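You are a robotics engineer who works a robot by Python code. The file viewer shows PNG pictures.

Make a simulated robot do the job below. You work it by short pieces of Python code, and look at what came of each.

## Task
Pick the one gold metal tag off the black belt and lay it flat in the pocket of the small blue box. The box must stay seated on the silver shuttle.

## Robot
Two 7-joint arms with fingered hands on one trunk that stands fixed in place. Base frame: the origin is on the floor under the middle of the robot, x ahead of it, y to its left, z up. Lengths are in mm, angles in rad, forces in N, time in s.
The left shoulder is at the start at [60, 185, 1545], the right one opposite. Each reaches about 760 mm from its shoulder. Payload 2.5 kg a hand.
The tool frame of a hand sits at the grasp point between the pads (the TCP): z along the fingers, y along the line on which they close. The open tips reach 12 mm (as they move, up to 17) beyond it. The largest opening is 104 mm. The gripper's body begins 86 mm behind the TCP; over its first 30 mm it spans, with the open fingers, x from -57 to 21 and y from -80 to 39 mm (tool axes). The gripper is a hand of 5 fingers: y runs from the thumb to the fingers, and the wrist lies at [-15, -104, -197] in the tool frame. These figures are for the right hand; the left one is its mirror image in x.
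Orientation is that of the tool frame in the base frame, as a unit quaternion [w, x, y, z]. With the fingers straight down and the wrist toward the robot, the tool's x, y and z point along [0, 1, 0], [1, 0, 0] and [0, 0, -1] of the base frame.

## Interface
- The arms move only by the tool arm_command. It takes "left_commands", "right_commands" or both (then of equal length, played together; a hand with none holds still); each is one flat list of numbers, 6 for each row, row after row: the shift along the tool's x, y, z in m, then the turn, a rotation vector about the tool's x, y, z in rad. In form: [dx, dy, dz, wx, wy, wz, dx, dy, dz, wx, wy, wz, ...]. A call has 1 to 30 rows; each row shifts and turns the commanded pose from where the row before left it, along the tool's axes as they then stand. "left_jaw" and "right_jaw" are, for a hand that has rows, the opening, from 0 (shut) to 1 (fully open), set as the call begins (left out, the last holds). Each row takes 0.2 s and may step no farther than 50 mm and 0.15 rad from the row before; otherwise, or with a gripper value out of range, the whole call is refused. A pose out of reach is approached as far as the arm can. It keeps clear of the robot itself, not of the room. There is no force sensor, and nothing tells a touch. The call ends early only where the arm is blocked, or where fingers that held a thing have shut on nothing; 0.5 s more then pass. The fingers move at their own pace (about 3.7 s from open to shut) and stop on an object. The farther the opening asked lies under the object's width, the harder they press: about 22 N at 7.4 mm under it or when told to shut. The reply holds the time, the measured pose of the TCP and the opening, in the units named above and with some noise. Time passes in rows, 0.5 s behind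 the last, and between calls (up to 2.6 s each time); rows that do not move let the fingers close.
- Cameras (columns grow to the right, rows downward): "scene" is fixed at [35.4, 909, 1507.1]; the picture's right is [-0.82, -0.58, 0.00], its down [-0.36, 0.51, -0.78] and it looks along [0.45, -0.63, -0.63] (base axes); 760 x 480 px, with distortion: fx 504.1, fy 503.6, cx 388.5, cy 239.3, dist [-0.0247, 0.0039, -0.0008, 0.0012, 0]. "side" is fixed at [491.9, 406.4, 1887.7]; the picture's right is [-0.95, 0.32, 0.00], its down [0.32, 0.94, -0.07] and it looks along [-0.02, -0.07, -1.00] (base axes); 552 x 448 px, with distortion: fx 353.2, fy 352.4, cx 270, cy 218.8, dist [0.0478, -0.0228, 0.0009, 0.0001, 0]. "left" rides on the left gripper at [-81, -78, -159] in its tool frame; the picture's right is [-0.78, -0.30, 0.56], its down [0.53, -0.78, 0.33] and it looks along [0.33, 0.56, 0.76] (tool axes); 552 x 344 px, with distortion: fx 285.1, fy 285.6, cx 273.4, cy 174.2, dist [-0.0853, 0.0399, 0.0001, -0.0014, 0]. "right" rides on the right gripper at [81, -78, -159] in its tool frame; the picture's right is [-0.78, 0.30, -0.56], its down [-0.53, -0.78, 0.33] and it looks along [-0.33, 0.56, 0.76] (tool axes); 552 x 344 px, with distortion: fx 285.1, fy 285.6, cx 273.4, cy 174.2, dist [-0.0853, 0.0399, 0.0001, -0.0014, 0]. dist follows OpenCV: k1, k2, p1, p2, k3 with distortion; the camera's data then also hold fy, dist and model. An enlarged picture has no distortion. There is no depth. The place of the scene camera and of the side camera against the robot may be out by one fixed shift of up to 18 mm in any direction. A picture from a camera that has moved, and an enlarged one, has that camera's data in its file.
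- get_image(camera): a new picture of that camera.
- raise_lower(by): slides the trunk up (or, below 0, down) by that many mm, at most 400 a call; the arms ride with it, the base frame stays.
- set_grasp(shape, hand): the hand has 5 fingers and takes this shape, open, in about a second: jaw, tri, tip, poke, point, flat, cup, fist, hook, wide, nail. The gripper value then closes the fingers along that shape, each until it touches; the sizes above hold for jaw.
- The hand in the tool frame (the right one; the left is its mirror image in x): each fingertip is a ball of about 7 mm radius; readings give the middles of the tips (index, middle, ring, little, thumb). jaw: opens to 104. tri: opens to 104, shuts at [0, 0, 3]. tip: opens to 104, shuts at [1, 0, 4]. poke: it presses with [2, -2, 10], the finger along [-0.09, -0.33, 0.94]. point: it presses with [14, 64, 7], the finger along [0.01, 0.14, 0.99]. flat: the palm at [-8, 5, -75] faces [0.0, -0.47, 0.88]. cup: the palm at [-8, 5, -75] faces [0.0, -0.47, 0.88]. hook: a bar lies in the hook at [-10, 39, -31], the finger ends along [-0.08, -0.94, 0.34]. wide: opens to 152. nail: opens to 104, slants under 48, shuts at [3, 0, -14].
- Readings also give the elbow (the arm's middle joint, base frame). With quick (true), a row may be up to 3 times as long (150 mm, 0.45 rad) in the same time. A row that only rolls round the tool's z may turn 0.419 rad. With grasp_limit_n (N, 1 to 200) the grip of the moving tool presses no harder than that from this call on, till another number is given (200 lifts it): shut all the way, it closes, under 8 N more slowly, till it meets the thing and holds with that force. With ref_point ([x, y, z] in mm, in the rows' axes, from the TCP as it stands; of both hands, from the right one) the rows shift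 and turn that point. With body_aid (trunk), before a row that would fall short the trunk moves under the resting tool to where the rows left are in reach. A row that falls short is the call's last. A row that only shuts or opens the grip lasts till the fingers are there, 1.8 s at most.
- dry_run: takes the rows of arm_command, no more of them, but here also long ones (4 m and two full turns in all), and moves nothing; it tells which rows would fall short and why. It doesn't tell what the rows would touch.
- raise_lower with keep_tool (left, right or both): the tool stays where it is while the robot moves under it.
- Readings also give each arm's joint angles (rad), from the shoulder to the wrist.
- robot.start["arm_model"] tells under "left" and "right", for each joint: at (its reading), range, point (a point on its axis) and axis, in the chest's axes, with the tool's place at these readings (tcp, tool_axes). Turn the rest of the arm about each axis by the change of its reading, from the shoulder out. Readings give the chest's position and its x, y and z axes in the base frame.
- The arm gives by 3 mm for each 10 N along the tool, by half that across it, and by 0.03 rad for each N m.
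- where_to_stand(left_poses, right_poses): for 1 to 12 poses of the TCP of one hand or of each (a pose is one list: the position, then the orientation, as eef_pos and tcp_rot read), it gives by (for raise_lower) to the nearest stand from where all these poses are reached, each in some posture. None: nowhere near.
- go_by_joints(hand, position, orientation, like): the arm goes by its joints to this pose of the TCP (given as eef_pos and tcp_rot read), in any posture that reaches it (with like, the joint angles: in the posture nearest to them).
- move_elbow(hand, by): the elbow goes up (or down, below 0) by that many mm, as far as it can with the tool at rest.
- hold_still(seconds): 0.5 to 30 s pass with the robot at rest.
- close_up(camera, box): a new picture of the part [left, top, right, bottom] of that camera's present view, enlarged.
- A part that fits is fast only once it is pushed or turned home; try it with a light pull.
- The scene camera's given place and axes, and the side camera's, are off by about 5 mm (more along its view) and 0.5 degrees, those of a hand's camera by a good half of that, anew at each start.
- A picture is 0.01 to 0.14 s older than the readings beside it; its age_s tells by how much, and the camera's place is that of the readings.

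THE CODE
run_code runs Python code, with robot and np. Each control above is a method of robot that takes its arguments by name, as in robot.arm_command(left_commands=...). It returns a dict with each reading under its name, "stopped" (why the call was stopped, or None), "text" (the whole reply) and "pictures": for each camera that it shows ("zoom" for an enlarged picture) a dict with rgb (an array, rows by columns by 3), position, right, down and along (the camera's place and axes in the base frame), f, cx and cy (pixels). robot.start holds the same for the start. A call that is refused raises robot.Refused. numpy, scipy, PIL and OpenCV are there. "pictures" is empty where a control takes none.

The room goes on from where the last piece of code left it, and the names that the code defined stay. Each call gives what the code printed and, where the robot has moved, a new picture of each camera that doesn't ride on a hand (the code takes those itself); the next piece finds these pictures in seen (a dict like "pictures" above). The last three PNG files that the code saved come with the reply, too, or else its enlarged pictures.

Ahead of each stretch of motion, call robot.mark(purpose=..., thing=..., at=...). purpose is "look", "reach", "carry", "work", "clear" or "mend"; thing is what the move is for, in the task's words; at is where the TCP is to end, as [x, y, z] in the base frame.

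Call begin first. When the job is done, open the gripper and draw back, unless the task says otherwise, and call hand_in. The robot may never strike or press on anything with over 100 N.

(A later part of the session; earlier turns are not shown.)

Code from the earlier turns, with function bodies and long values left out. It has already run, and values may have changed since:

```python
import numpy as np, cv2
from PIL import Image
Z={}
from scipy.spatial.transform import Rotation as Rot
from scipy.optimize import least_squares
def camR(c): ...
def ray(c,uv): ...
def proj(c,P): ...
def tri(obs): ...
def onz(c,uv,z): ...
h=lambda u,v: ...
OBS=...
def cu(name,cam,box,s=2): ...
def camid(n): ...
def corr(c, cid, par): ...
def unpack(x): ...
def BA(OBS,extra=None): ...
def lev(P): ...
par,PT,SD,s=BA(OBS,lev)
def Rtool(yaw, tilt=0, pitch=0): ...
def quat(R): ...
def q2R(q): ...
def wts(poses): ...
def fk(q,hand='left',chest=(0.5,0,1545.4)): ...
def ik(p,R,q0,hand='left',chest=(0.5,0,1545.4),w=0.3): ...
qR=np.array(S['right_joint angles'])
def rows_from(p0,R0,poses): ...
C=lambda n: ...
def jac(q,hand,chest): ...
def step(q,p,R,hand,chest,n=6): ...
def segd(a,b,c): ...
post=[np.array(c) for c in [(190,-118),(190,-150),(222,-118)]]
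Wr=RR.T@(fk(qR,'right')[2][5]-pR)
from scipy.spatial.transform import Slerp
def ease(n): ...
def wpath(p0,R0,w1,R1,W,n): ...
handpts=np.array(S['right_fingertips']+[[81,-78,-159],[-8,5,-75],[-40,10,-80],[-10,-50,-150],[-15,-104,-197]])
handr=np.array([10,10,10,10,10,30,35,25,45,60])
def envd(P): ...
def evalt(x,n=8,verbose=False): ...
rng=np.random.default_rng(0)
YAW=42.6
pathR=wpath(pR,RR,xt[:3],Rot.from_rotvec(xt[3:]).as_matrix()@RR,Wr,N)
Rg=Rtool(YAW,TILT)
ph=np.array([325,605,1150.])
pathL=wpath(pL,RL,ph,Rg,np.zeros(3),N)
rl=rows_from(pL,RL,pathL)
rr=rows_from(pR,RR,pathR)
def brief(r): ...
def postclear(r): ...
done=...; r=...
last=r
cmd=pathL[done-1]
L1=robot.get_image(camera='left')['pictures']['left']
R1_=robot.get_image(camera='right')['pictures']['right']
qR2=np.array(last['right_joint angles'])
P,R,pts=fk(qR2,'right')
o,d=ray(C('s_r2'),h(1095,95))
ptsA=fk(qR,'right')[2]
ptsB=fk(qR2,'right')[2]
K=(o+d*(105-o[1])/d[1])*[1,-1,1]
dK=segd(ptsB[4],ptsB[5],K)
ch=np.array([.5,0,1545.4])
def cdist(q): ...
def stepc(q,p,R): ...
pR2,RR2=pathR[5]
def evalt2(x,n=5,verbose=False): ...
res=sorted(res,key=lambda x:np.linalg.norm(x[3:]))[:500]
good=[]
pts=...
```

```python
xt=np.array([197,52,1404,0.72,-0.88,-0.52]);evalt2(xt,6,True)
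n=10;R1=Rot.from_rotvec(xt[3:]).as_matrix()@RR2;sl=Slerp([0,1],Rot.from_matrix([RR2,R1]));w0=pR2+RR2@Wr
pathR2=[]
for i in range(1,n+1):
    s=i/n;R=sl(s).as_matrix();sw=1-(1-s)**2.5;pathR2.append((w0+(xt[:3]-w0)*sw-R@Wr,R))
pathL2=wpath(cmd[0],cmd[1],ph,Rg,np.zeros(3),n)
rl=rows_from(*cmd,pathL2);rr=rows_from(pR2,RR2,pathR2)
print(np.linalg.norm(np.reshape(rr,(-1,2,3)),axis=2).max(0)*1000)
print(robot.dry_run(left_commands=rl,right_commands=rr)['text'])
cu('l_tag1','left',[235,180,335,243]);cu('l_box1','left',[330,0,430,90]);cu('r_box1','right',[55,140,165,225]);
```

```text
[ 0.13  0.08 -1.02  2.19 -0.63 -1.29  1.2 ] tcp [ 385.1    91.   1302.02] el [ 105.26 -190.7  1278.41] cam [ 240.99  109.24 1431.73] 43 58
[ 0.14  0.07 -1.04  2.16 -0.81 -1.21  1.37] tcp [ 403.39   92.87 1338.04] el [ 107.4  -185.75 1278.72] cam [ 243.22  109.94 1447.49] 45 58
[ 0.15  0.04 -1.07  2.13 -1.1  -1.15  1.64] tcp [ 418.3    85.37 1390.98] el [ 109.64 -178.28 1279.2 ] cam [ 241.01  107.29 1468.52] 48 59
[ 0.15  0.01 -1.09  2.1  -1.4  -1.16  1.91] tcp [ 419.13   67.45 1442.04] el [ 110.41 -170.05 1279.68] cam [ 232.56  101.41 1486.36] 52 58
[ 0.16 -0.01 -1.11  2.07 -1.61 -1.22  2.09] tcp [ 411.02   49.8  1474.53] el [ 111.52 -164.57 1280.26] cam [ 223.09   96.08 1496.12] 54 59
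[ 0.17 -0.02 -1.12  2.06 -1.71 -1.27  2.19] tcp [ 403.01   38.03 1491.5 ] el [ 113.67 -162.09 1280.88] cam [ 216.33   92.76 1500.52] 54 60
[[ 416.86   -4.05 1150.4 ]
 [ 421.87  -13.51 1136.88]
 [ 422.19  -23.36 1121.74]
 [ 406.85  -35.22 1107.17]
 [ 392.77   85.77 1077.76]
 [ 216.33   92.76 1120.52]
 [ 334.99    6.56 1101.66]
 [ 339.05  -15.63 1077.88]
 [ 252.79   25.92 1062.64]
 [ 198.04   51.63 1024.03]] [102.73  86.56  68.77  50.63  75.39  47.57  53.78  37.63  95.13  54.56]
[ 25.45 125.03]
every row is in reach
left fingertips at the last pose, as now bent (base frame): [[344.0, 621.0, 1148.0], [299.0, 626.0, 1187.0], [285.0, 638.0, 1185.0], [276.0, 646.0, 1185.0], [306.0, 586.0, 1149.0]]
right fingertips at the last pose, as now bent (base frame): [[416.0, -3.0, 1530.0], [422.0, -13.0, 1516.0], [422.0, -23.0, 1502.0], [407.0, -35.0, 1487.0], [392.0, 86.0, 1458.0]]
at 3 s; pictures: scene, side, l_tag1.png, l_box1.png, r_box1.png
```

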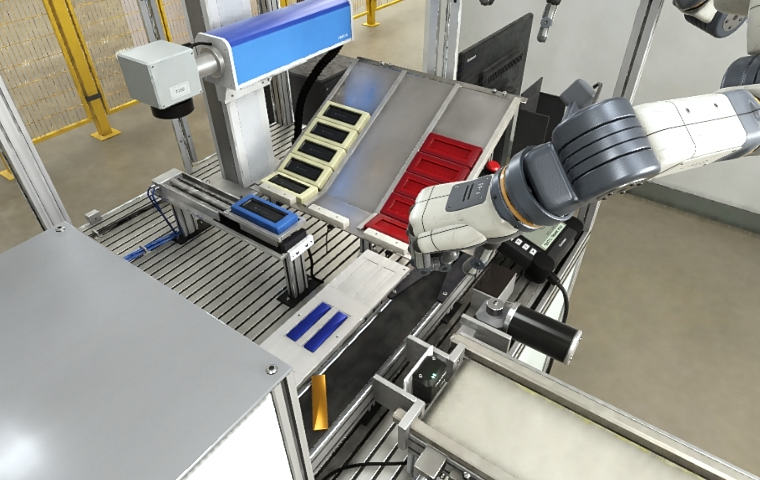

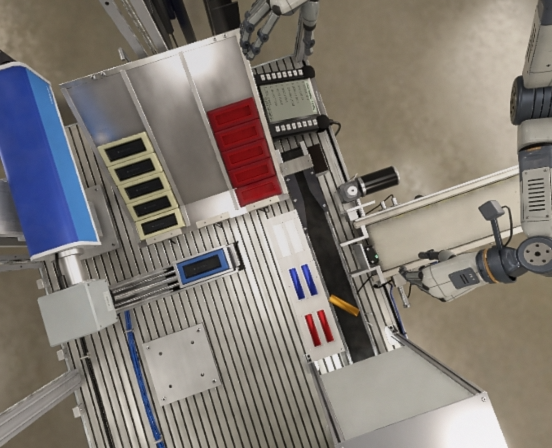

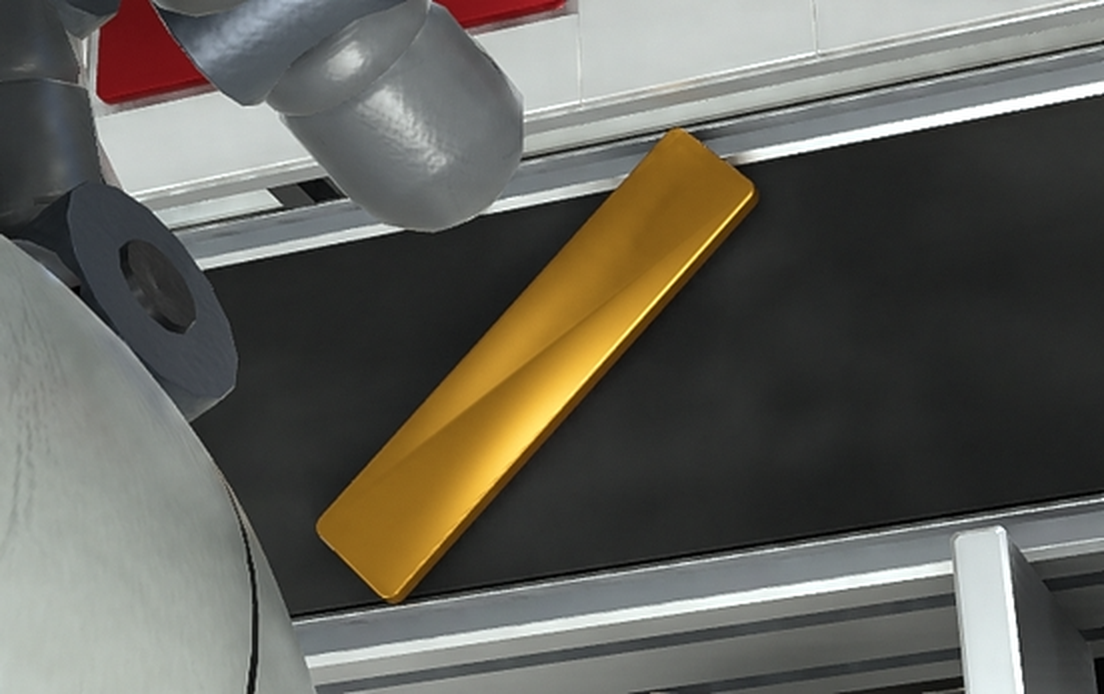

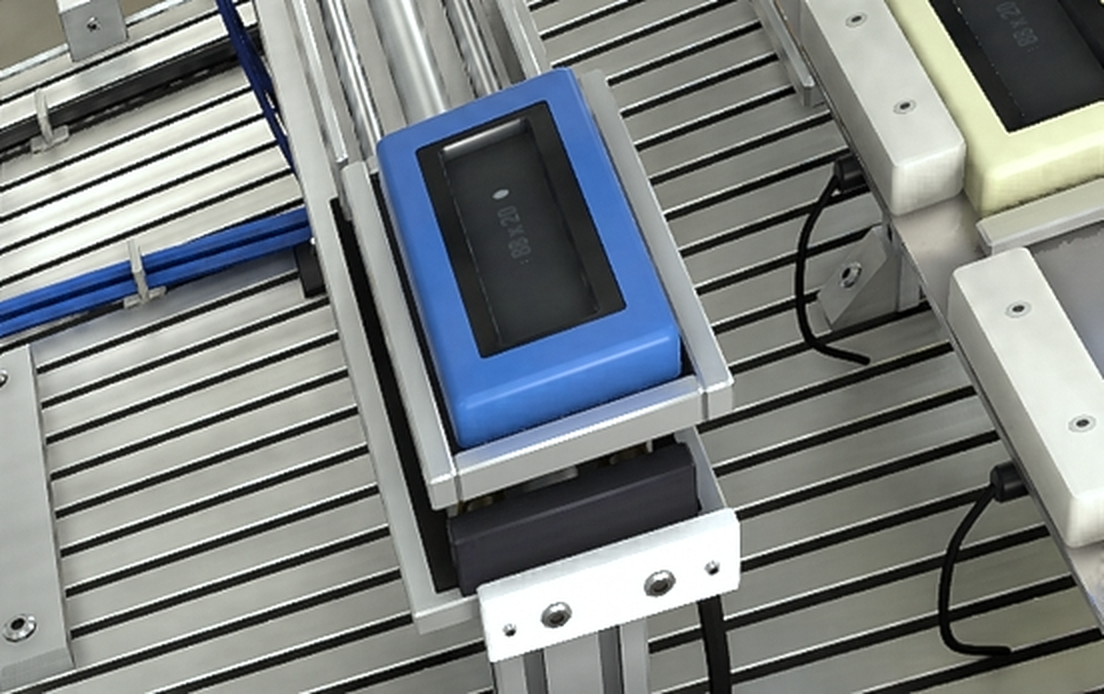

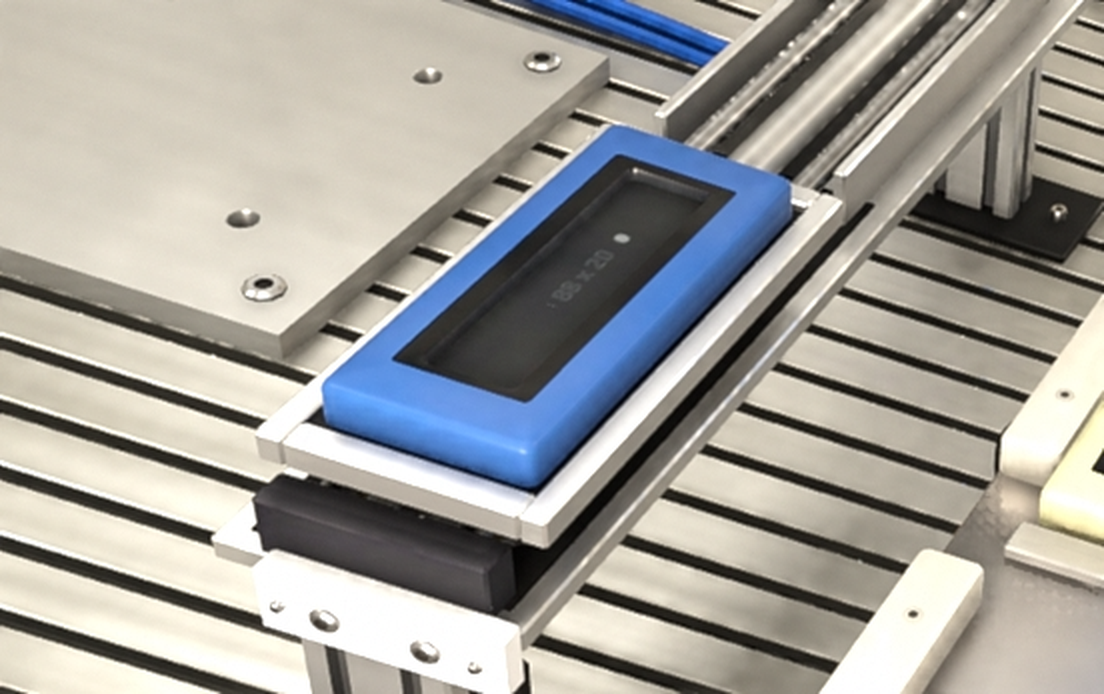

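```python
r=robot.arm_command(left_commands=rl[:18],right_commands=rr[:18]);brief(r);print('post',postclear(r));done=3
if r['stopped'] is None and postclear(r)>45:
    r=robot.arm_command(left_commands=rl[18:],right_commands=rr[18:]);brief(r);print('post',postclear(r));done=10
last=r;cmd=pathL2[done-1];print(cmd[0],pathR2[done-1][0])
```

```text
stopped None
clock 3.7
left_eef_pos [249.8, 555.7, 1151.6]
left_tcp_rot [0.14, 0.555, 0.818, -0.059]
left_width 38.0
left_fingertips [[-0.5, 26.1, 4.2], [8.8, -4.1, -46.8], [25.3, -7.0, -54.8], [36.4, -8.2, -62.0], [0.1, -27.5, 2.8]]
left_joint angles [-0.22, 0.531, 1.169, 1.253, 1.093, -1.333, -0.73]
left_elbow [17.8, 337.6, 1326.4]
right_eef_pos [405.7, 105.4, 1343.7]
right_joint angles [0.098, -0.003, -1.035, 2.115, -0.887, -1.159, 1.375]
right_elbow [98.3, -166.7, 1278.5]
chest position [0.5, -0.0, 1545.0]
post 58.89578828925681
stopped None
clock 5.6
left_eef_pos [323.5, 607.0, 1151.9]
left_tcp_rot [0.254, 0.387, 0.88, -0.111]
left_width 38.0
left_fingertips [[-0.5, 26.1, 4.2], [8.8, -4.1, -46.8], [25.3, -7.0, -54.8], [36.4, -8.2, -62.0], [0.1, -27.5, 2.8]]
left_joint angles [0.093, 0.731, 1.087, 0.752, 1.033, -1.155, -0.522]
left_elbow [86.5, 377.3, 1356.9]
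right_eef_pos [400.8, 38.2, 1492.3]
right_joint angles [0.176, -0.016, -1.134, 2.058, -1.705, -1.279, 2.182]
right_elbow [114.3, -161.1, 1282.9]
chest position [0.5, -0.1, 1545.2]
post 53.51626077220316
[ 325.  605. 1150.] [ 403.01   38.03 1491.5 ]
at 6 s; pictures: scene, side
```

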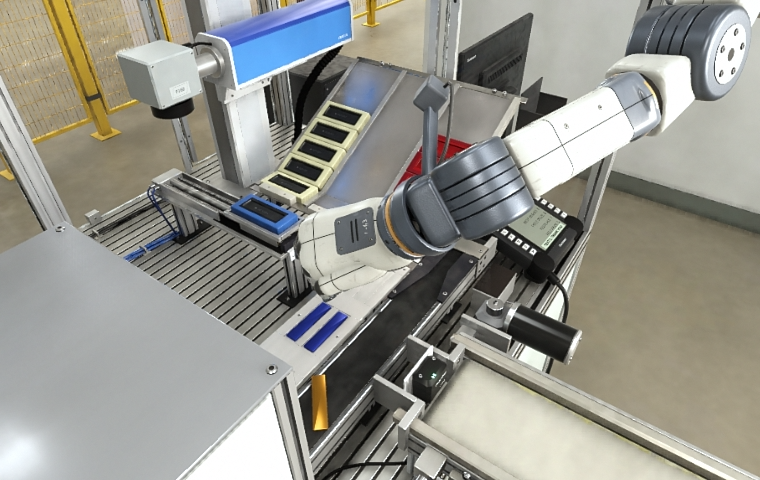

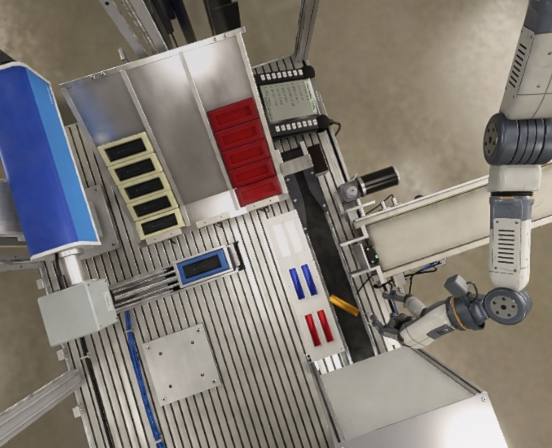

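```python
robot.mark(purpose='reach',thing='gold metal tag',at=[325,605,972])
def aim(name,P,half=(50,32),cam='left',s=2):
    c=robot.get_image(camera=cam)['pictures'][cam];Z[name+'_full']=c
    u,v=proj(corr(c,name[0],par),np.array(P,float));H,W=c['rgb'].shape[:2]
    u=np.clip(u,half[0],W-1-half[0]);v=np.clip(v,half[1],H-1-half[1])
    return cu(name,cam,[int(u-half[0]),int(v-half[1]),int(u+half[0]),int(v+half[1])],s)
aim('l_tag2',[357,633,896]);aim('l_box2',[670,405,945])
r=robot.raise_lower(by=-190,keep_tool='left');brief(r);print('post',postclear(r))
if r['stopped'] is None and postclear(r)>48 and r['left_elbow'][2]>1180:
    r=robot.raise_lower(by=-180);brief(r);print('post',postclear(r))
last=r
aim('l_tag3',[357,633,896],(100,63))
```

```text
stopped None
clock 8.9
left_eef_pos [323.4, 607.4, 1151.5]
left_tcp_rot [0.254, 0.386, 0.88, -0.109]
left_width 38.0
left_fingertips [[-0.5, 26.1, 4.2], [8.8, -4.1, -46.8], [25.3, -7.0, -54.8], [36.4, -8.2, -62.0], [0.1, -27.5, 2.8]]
left_joint angles [0.024, 0.887, 1.155, 1.26, 1.009, -1.553, -0.017]
left_elbow [70.5, 406.3, 1198.9]
right_eef_pos [401.3, 39.0, 1302.0]
right_joint angles [0.187, -0.012, -1.141, 2.056, -1.7, -1.292, 2.18]
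right_elbow [120.1, -163.4, 1090.4]
chest position [-0.7, -0.1, 1355.1]
post 52.50181211404104
stopped None
clock 11.6
left_eef_pos [323.8, 606.6, 971.7]
left_tcp_rot [0.254, 0.386, 0.88, -0.109]
left_width 38.0
left_fingertips [[-0.5, 26.1, 4.2], [8.8, -4.1, -46.8], [25.3, -7.0, -54.8], [36.4, -8.2, -62.0], [0.1, -27.5, 2.8]]
left_joint angles [0.023, 0.888, 1.155, 1.26, 1.011, -1.553, -0.016]
left_elbow [72.8, 405.8, 1020.5]
right_eef_pos [399.5, 38.4, 1122.7]
right_joint angles [0.185, -0.014, -1.14, 2.059, -1.7, -1.288, 2.176]
right_elbow [117.0, -163.0, 910.3]
chest position [0.5, -0.2, 1174.5]
post 51.91323508837845
at 12 s; pictures: scene, side, l_tag2.png, l_box2.png, l_tag3.png
```

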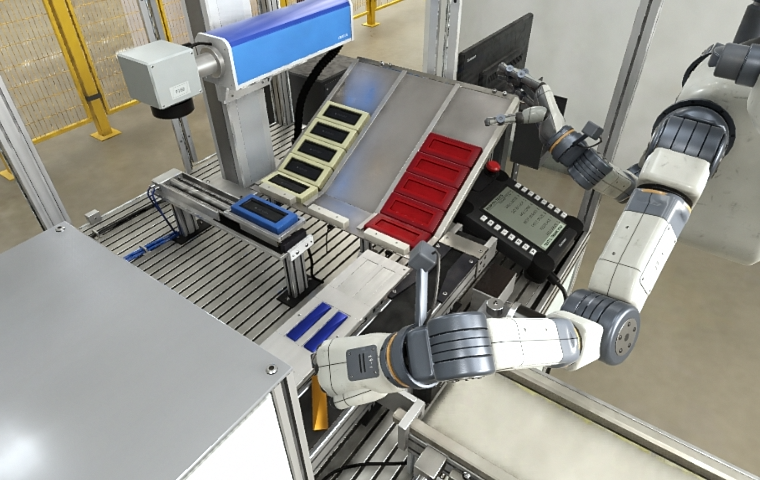

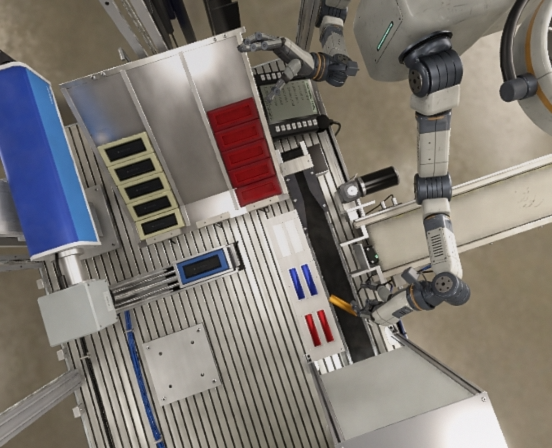

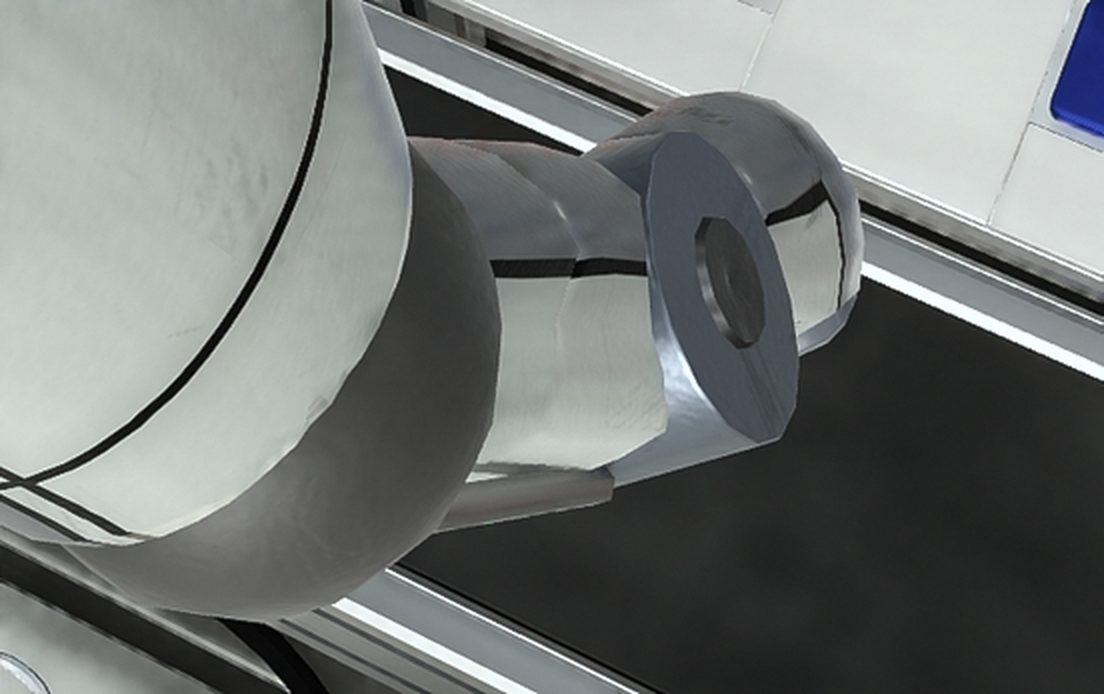

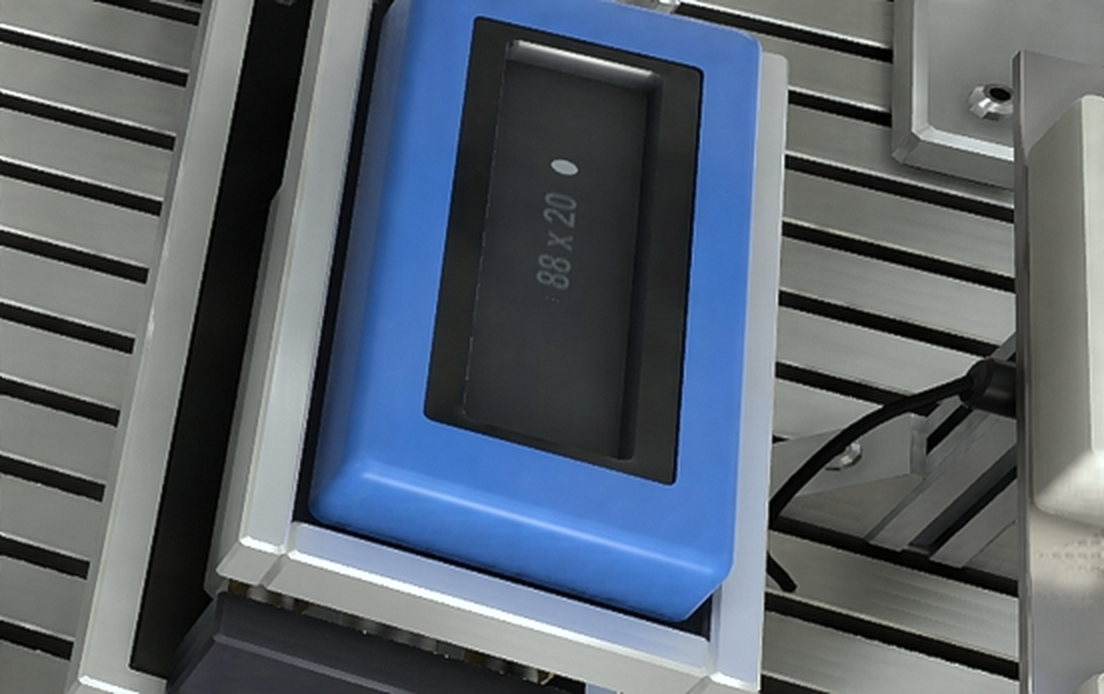

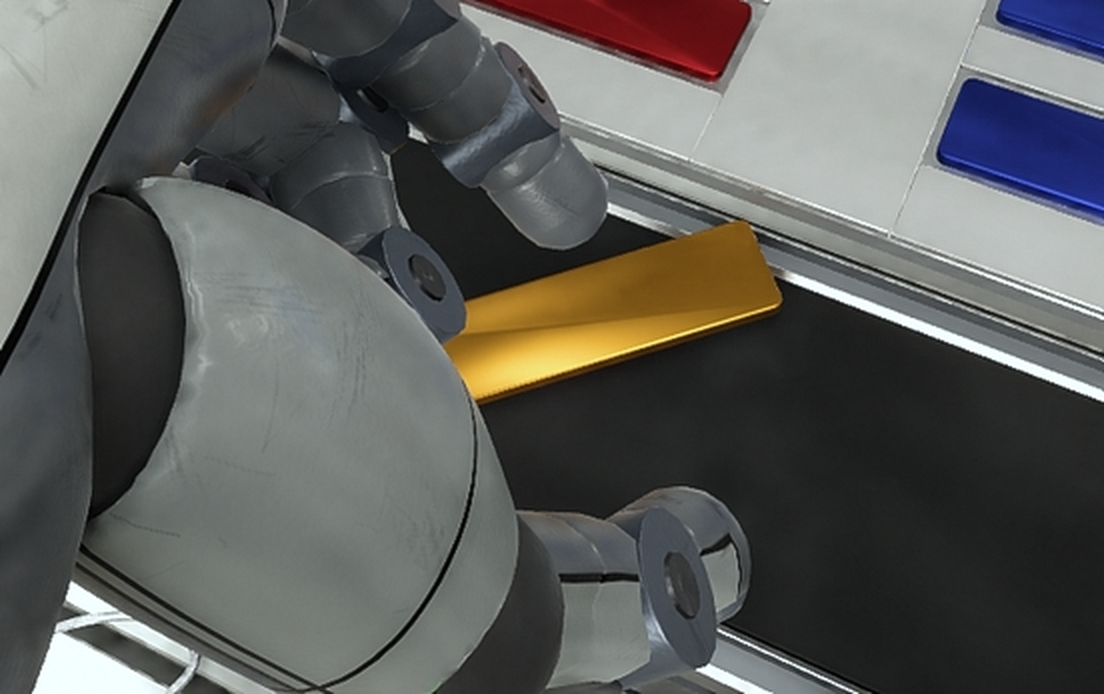

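```python
cu('l_w3','left',[290,20,551,260]);aim('l_box3',[670,405,945]);cu('s_tag3','scene',[280,335,400,440]);
```

```text
at 12 s; pictures: l_w3.png, l_box3.png, s_tag3.png
```

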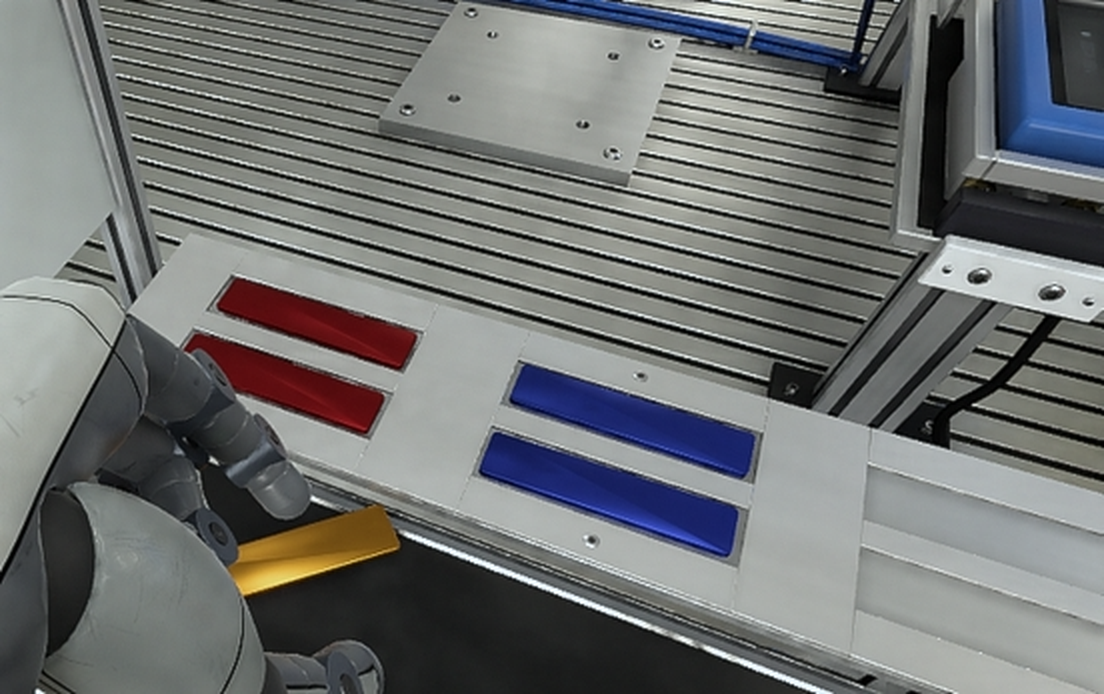

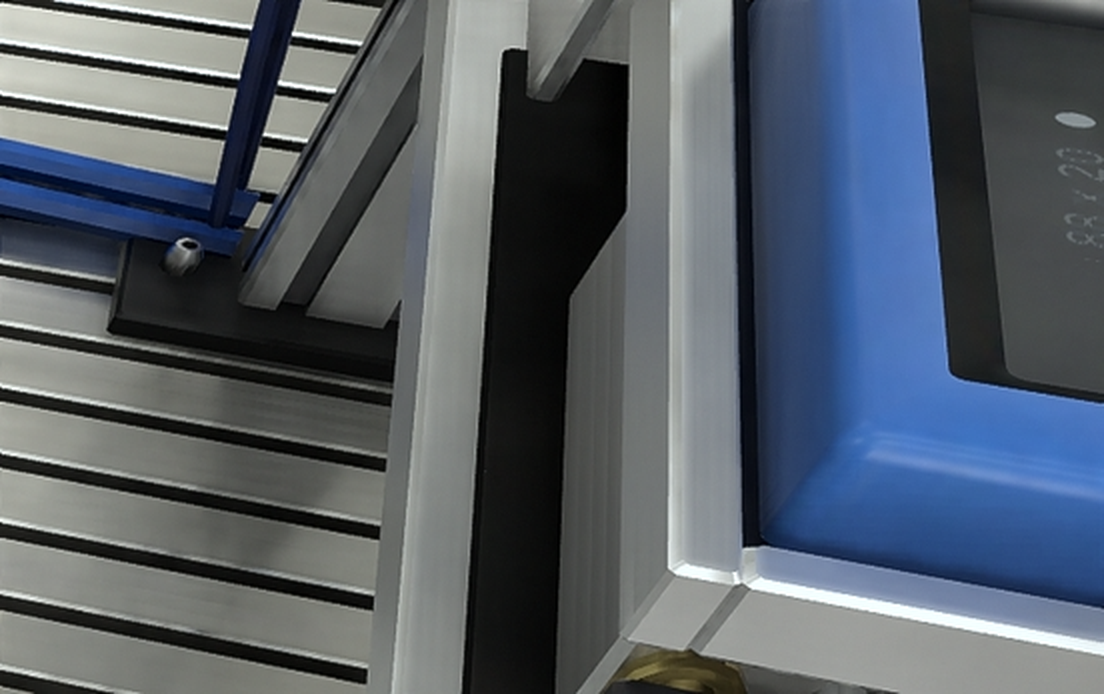

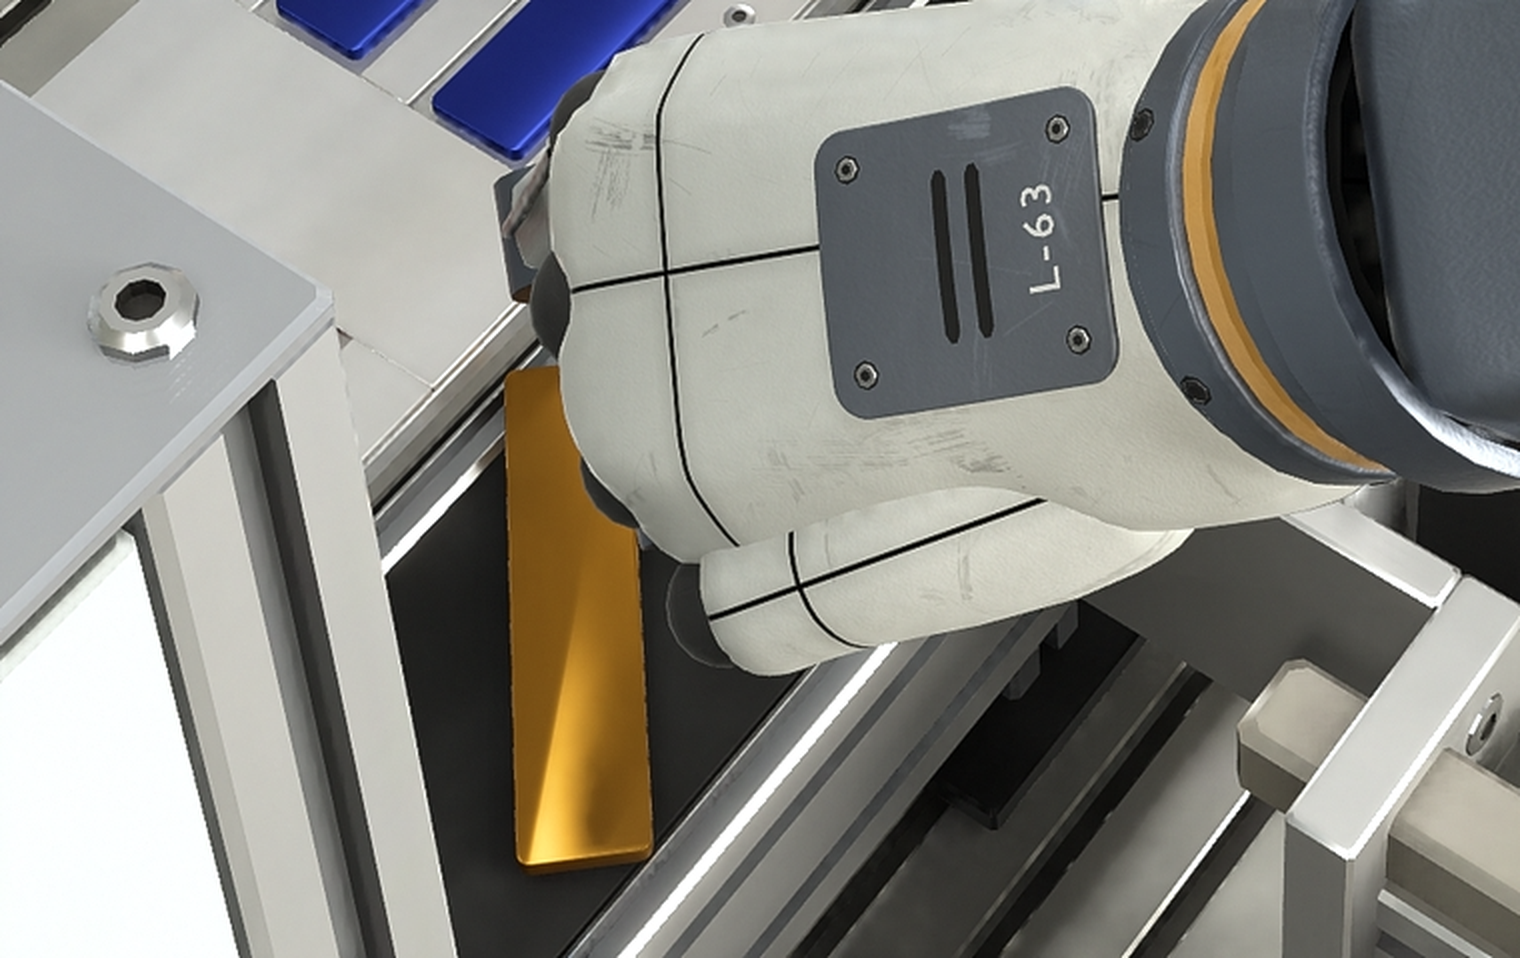

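```python
def add(k,**o): OBS.setdefault(k,{}).update({n:h(*uv) for n,uv in o.items()})
add('A',l_tag1=(759,188),l_tag3=(785,302));add('B',l_tag1=(675,123),l_tag3=(747,218));add('C',l_tag1=(312,526));add('D',l_tag1=(391,603))
add('P1',l_box1=(548,99),r_box1=(737,192),l_box2=(703,68));add('P2',l_box1=(415,149),r_box1=(619,154),l_box2=(475,15))
add('P3',l_box1=(481,359),r_box1=(392,359),l_box2=(422,418),l_box3=(950,376));add('P4',l_box1=(627,307),r_box1=(528,403),l_box2=(674,486))
add('dot',l_box1=(501.5,194),r_box1=(622,238),l_box2=(564.5,167),l_box3=(1075,120))
add('sc1',l_box1=(509,630),r_box1=(276,607),l_w3=(947,270));add('sc4',l_box1=(712,568),r_box1=(474,668),l_w3=(1089,302))
add('p2',l_w3=(591,540),s_tag3=(739,15));add('p3',l_w3=(640,376));add('f1',l_w3=(793,388))
add('k3',l_box1=(1082,423));add('k4',l_box1=(1018,309),r_box1=(912,614))
add('k5',l_box1=(904,106),r_box1=(1064,394));OBS['k5']['s_box']=(475,107.5)
add('h1',l_w3=(583,124),r_box1=(243,217),t_env2=(675,722));add('h2',l_w3=(614,56),r_box1=(427,75),t_env2=(550,766));add('h3',l_w3=(454,98),t_env2=(714,850))
for k,uv in dict(g1=(847,332),g2=(968,308),g3=(1068,287),g6=(945,408),mot=(1030,524),p1=(914,297),p2=(671,350),p3=(661,277),c1=(733,520),c2=(679,525)).items(): add(k,l_1=uv)
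poseA=(np.array([165.3,499.8,1149.2]),q2R([-0.001,0.707,0.708,-0.001]));poseB=(np.array(last['left_eef_pos']),q2R(last['left_tcp_rot']))
TOBS={'w1':[('t_f2',poseA,h(840,361)),('s_tag3',poseB,h(847,169))],
'w2':[('t_f2',poseA,h(1056,305)),('s_tag3',poseB,h(1057,128))],
'w3':[('t_f2',poseA,h(895,507)),('s_tag3',poseB,h(866,375)),('s_f2',poseA,h(770,85))],
'w4':[('s_tag3',poseB,h(1079,339)),('s_f2',poseA,h(980,20))],
'w5':[('t_f2',poseA,h(671,459)),('s_tag3',poseB,h(665,272)),('s_f2',poseA,h(638,81))]}
def vid(n): return (n[0],tuple(np.round(Z[n]['position']/8).astype(int))) 
def BA2():
    names=list(OBS);tn=list(TOBS)
    used=sorted({n for o in OBS.values() for n in o}|{o[0] for l in TOBS.values() for o in l})
    views=[];vi={}
    for n in used:
        if n[0] in 'lr':
            for i,p in enumerate(views):
                if np.linalg.norm(p-Z[n]['position'])<2: vi[n]=i;break
            else: vi[n]=len(views);views.append(Z[n]['position'])
    nv=len(views);o1=27+6*nv;o2=o1+3*len(tn)
    P0=np.array([tri([(C(n),uv) for n,uv in OBS[k].items()])[0] for k in names])
    def cams(x):
        pa=unpack(x);V=x[27:o1].reshape(-1,6);out={}
        for n in used:
            p2=dict(pa)
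            if n in vi: p2[n[0]]=(pa[n[0]][0]+V[vi[n],:3],pa[n[0]][1]+V[vi[n],3:])
            out[n]=corr(Z[n],n[0],p2)
        return pa,V,out
    def res(x):
        pa,V,Cs=cams(x);T=x[o1:o2].reshape(-1,3);P=x[o2:].reshape(-1,3);r=[]
        for k,p in zip(names,P):
            for n,uv in OBS[k].items(): r+=list((proj(Cs[n],p)-uv)/(1.5 if k in 'ABCD' else 0.6))
        for k,t in zip(tn,T):
            for n,(p,R),uv in TOBS[k]: r+=list((proj(Cs[n],p+R@t)-uv)/2.5)
        for c in 'st': r+=list(pa[c][0]/[3,3,8])+list(pa[c][1]/0.006)
        for c in 'lr': r+=list(pa[c][0]/[2,2,5])+list(pa[c][1]/0.004)
        r+=list(pa['sh']/8)+list((V/[.4,.4,.4,.0015,.0015,.0015]).ravel())+lev(dict(zip(names,P)))
        return np.array(r)
    x0=np.r_[np.concatenate([np.r_[par[c][0],par[c][1]] for c in 'stlr']),par['sh'],np.zeros(6*nv),np.tile([15,-10,-120.],len(tn)),P0.ravel()]
    s=least_squares(res,x0,loss='soft_l1',x_scale='jac',max_nfev=40)
    sd=np.sqrt(np.diag(np.linalg.inv(s.jac.T@s.jac)));pa,V,Cs=cams(s.x)
    print('cost',s.cost,len(s.fun));print(V*[1,1,1,1000,1000,1000]);print('sd l',sd[12:15],np.degrees(sd[15:18]))
    return pa,Cs,dict(zip(names,s.x[o2:].reshape(-1,3))),dict(zip(names,sd[o2:].reshape(-1,3)))
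par,CS,PT,SD=BA2()
for k in par: print(k,par[k] if k=='sh' else (par[k][0],np.degrees(par[k][1])))
for k in ['A','B','C','D','P1','P2','P3','P4','dot','g1','p2']: print(k,PT[k],SD[k])
print([np.linalg.norm(PT[a]-PT[b]) for a,b in ['AB','BC','CD','DA']])
T=poseB[0]+np.array(last['left_fingertips'])@poseB[1].T;print(proj(C('l_tag3'),T)*2+.5)
```

```text
cost 38.60751314379917 382
[[ 0.07 -0.1   0.02  0.91  0.24 -1.21]
 [-0.21  0.09 -0.04 -1.21 -2.12  0.21]
 [ 0.15 -0.16  0.07  0.43  0.76  0.65]
 [-0.06  0.28 -0.08 -0.08 -0.1  -0.25]
 [ 0.04 -0.01  0.05  0.14  0.78 -0.11]
 [-0.09 -0.   -0.03 -0.59 -0.37 -0.19]]
sd l [1.05 1.22 2.55] [0.1  0.12 0.14]
s (array([-3.33, -0.51, -0.43]), array([0.  , 0.52, 0.48]))
t (array([ 0.81, -1.26, -1.23]), array([-0.05,  0.24, -0.11]))
l (array([-0.74,  3.58, -6.65]), array([ 0.07, -0.25, -0.22]))
r (array([-1.39, -0.41,  4.16]), array([-0.24,  0.17, -0.15]))
sh [9.72 1.71 6.07]
A [378.87 596.93 895.39] [2.4  1.   2.62]
B [393.24 610.14 895.93] [2.43 1.01 2.61]
C [333.95 674.8  895.57] [2.31 1.01 2.63]
D [319.75 661.4  894.27] [2.29 1.   2.64]
P1 [734.55 389.37 954.9 ] [3.21 1.45 2.46]
P2 [734.95 424.75 954.75] [3.21 1.44 2.47]
P3 [636.75 424.9  954.8 ] [2.93 1.27 2.42]
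P4 [636.39 389.45 954.99] [2.95 1.29 2.44]
dot [706.83 407.07 950.65] [3.13 1.39 2.48]
g1 [389.49 399.32 899.03] [2.47 1.05 2.57]
p2 [403.7  536.84 904.17] [2.43 0.97 2.52]
[np.float64(19.530010397899478), np.float64(87.7232240132652), np.float64(19.562126717182874), np.float64(87.4821762117332)]
[[553.4  199.99]
 [297.69 337.96]
 [137.06 421.08]
 [ 11.37 468.94]
 [672.36 561.78]]
at 12 s; pictures: none, as the robot has not moved
```

```python
print(proj(C('l_f2'),poseA[0]+np.array([[0.3,57.2,3.1],[0.3,-59.9,1.9]])@poseA[1].T)*2+.5, proj(C('l_th'),poseA[0]+poseA[1]@[0.3,-59.9,1.9])*2+.5)
def goldmask(rgb):
    hsv=cv2.cvtColor(np.ascontiguousarray(rgb),cv2.COLOR_RGB2HSV).astype(int);f=rgb.astype(int)
    m=((hsv[...,0]>8)&(hsv[...,0]<35)&(f[...,0]-f[...,2]>38)).astype(np.uint8)
    m=cv2.morphologyEx(m,cv2.MORPH_CLOSE,np.ones((3,3),np.uint8))
    cs,_=cv2.findContours(m,cv2.RETR_EXTERNAL,cv2.CHAIN_APPROX_NONE);return max(cs,key=cv2.contourArea)[:,0].astype(float)
def tagmodel(L,W,T,rc=1.8):
    o=[]
    for sx,sy,a0 in [(1,1,0),(-1,1,90),(-1,-1,180),(1,-1,270)]:
        for a in np.radians(a0+np.array([0,30,60,90])):
            for z,ins in [(0,.4),(-.4,0),(-T+.4,0),(-T,.4)]: o.append([sx*(L/2-rc)+(rc-ins)*np.cos(a),sy*(W/2-rc)+(rc-ins)*np.sin(a),z])
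    return np.array(o)
def hulld(uv,pts):
    H=uv[cv2.convexHull(uv.astype(np.float32),returnPoints=False)[:,0]];e=np.roll(H,-1,0)-H;n=np.c_[e[:,1],-e[:,0]];n/=np.linalg.norm(n,axis=1)[:,None]+1e-12
    if ((H.mean(0)-H)*n).sum(1).mean()>0: n=-n
    return (pts@n.T-(H*n).sum(1)).max(1)
views=['l_tag','l_tag1','l_tag3','s_tag','t_tag'];CT={n:goldmask(Z[n]['rgb']) for n in views};CT['l_tag3']=CT['l_tag3'][CT['l_tag3'][:,0]>243]
def rs(x):
    M=tagmodel(*x[4:7])@Rot.from_euler('z',x[3],degrees=True).as_matrix().T+x[:3]
    return np.concatenate([hulld(proj(CS[n],M),CT[n]) for n in views])
s=least_squares(rs,[356.5,635.8,895.5,-47.4,88,20,3.5],loss='soft_l1',diff_step=1e-5);print(s.x,np.abs(s.fun).mean());TAG=s.x
# ortho picture of the pocket rim
def ortho(n,c,z,ctr,size=(130,60),k=8,gain=1.0):
    xs=ctr[0]+(np.arange(size[0]*k)-size[0]*k/2)/k;ys=ctr[1]-(np.arange(size[1]*k)-size[1]*k/2)/k
    X,Y=np.meshgrid(xs,ys);uv=proj(c,np.c_[X.ravel(),Y.ravel(),np.full(X.size,z)]).reshape(*X.shape,2).astype(np.float32)
    im=cv2.remap(np.ascontiguousarray(Z[n]['rgb']),uv[...,0],uv[...,1],cv2.INTER_CUBIC);return np.clip(im*gain,0,255).astype(np.uint8)
BC=np.mean([PT[k] for k in ['P1','P2','P3','P4']],0);print(BC)
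Image.fromarray(np.vstack([ortho(n,CS[n],BC[2],BC,(130,44),8,2.2) for n in ['l_box2','s_box','t_box']])).save('ortho.png')
```

```text
[[510.4  173.91]
 [654.54 589.88]] [560.44 420.51]
[356.61 635.98 895.55 -47.4   87.81  19.95   2.94] 0.4067731777063359
[685.66 407.12 954.86]
at 12 s; pictures: ortho.png
```

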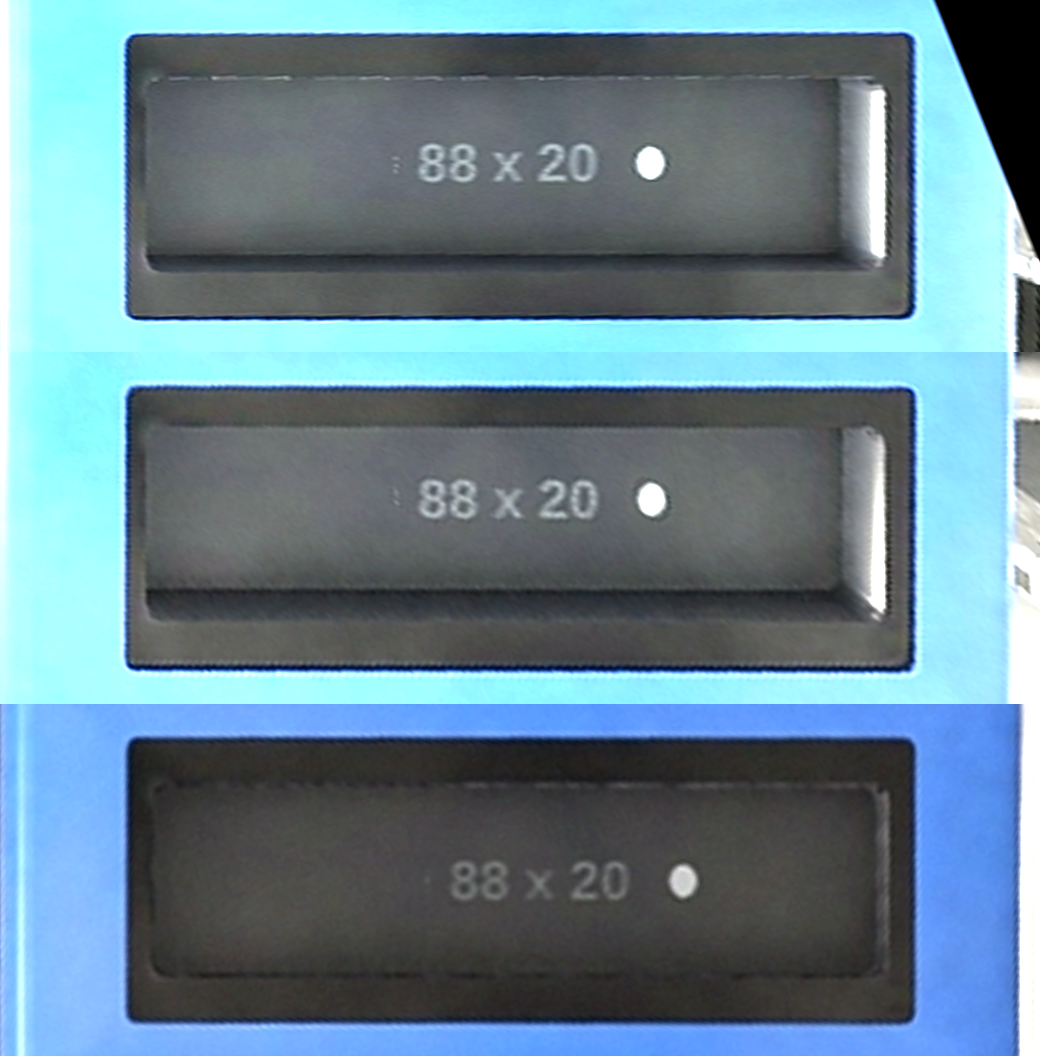

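```python
TILT=31;Rg=Rtool(YAW,TILT)
def meas(r): return np.array(r['left_eef_pos']),q2R(r['left_tcp_rot'])
robot.mark(purpose='reach',thing='gold metal tag',at=[357,636,915])
r=robot.set_grasp(shape='nail',hand='left');brief(r)
p0,R0m=meas(r);tgt=np.array([TAG[0],TAG[1],915.])
n=8;sl=Slerp([0,1],Rot.from_matrix([R0m,Rg]));path=[]
for s_ in ease(n):
    s_=min(s_,1);p=p0+(tgt-p0)*np.array([1-(1-s_)**1.7,1-(1-s_)**1.7,s_**1.2]);path.append((p,sl(s_).as_matrix()))
r=robot.arm_command(left_commands=rows_from(p0,R0m,path),left_jaw=32/104);brief(r);last=r
cu('l_tag4','left',[225,160,365,280]);cu('s_tag4','scene',[280,355,400,450]);cu('t_tag4','side',[305,270,397,345]);
```

```text
stopped None
clock 12.5
left_eef_pos [322.6, 607.8, 971.0]
left_tcp_rot [0.253, 0.386, 0.88, -0.11]
left_width 96.7
left_fingertips [[-0.4, 57.8, 2.4], [8.8, -4.1, -46.8], [25.3, -7.0, -54.8], [36.4, -8.2, -62.0], [0.6, -59.3, 1.9]]
left_joint angles [0.023, 0.887, 1.155, 1.26, 1.011, -1.552, -0.017]
left_elbow [72.7, 405.8, 1019.0]
right_eef_pos [402.3, 38.5, 1121.3]
right_joint angles [0.183, -0.012, -1.14, 2.058, -1.702, -1.288, 2.178]
right_elbow [116.9, -162.7, 907.7]
chest position [0.5, -0.1, 1174.6]
stopped None
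clock 14.7
left_eef_pos [356.8, 633.6, 914.8]
left_tcp_rot [0.246, 0.389, 0.881, -0.108]
left_width 31.4
left_fingertips [[-1.9, 23.5, -13.7], [8.8, -4.1, -46.8], [25.3, -7.0, -54.8], [36.8, -7.7, -61.8], [-1.7, -24.5, -14.7]]
left_joint angles [0.183, 0.948, 0.948, 0.892, 1.011, -1.332, -0.202]
left_elbow [97.1, 415.1, 1034.5]
right_eef_pos [402.3, 38.5, 1121.3]
right_joint angles [0.183, -0.012, -1.141, 2.058, -1.702, -1.29, 2.178]
right_elbow [116.9, -162.7, 907.7]
chest position [0.5, -0.1, 1174.6]
at 15 s; pictures: scene, side, l_tag4.png, s_tag4.png, t_tag4.png
```

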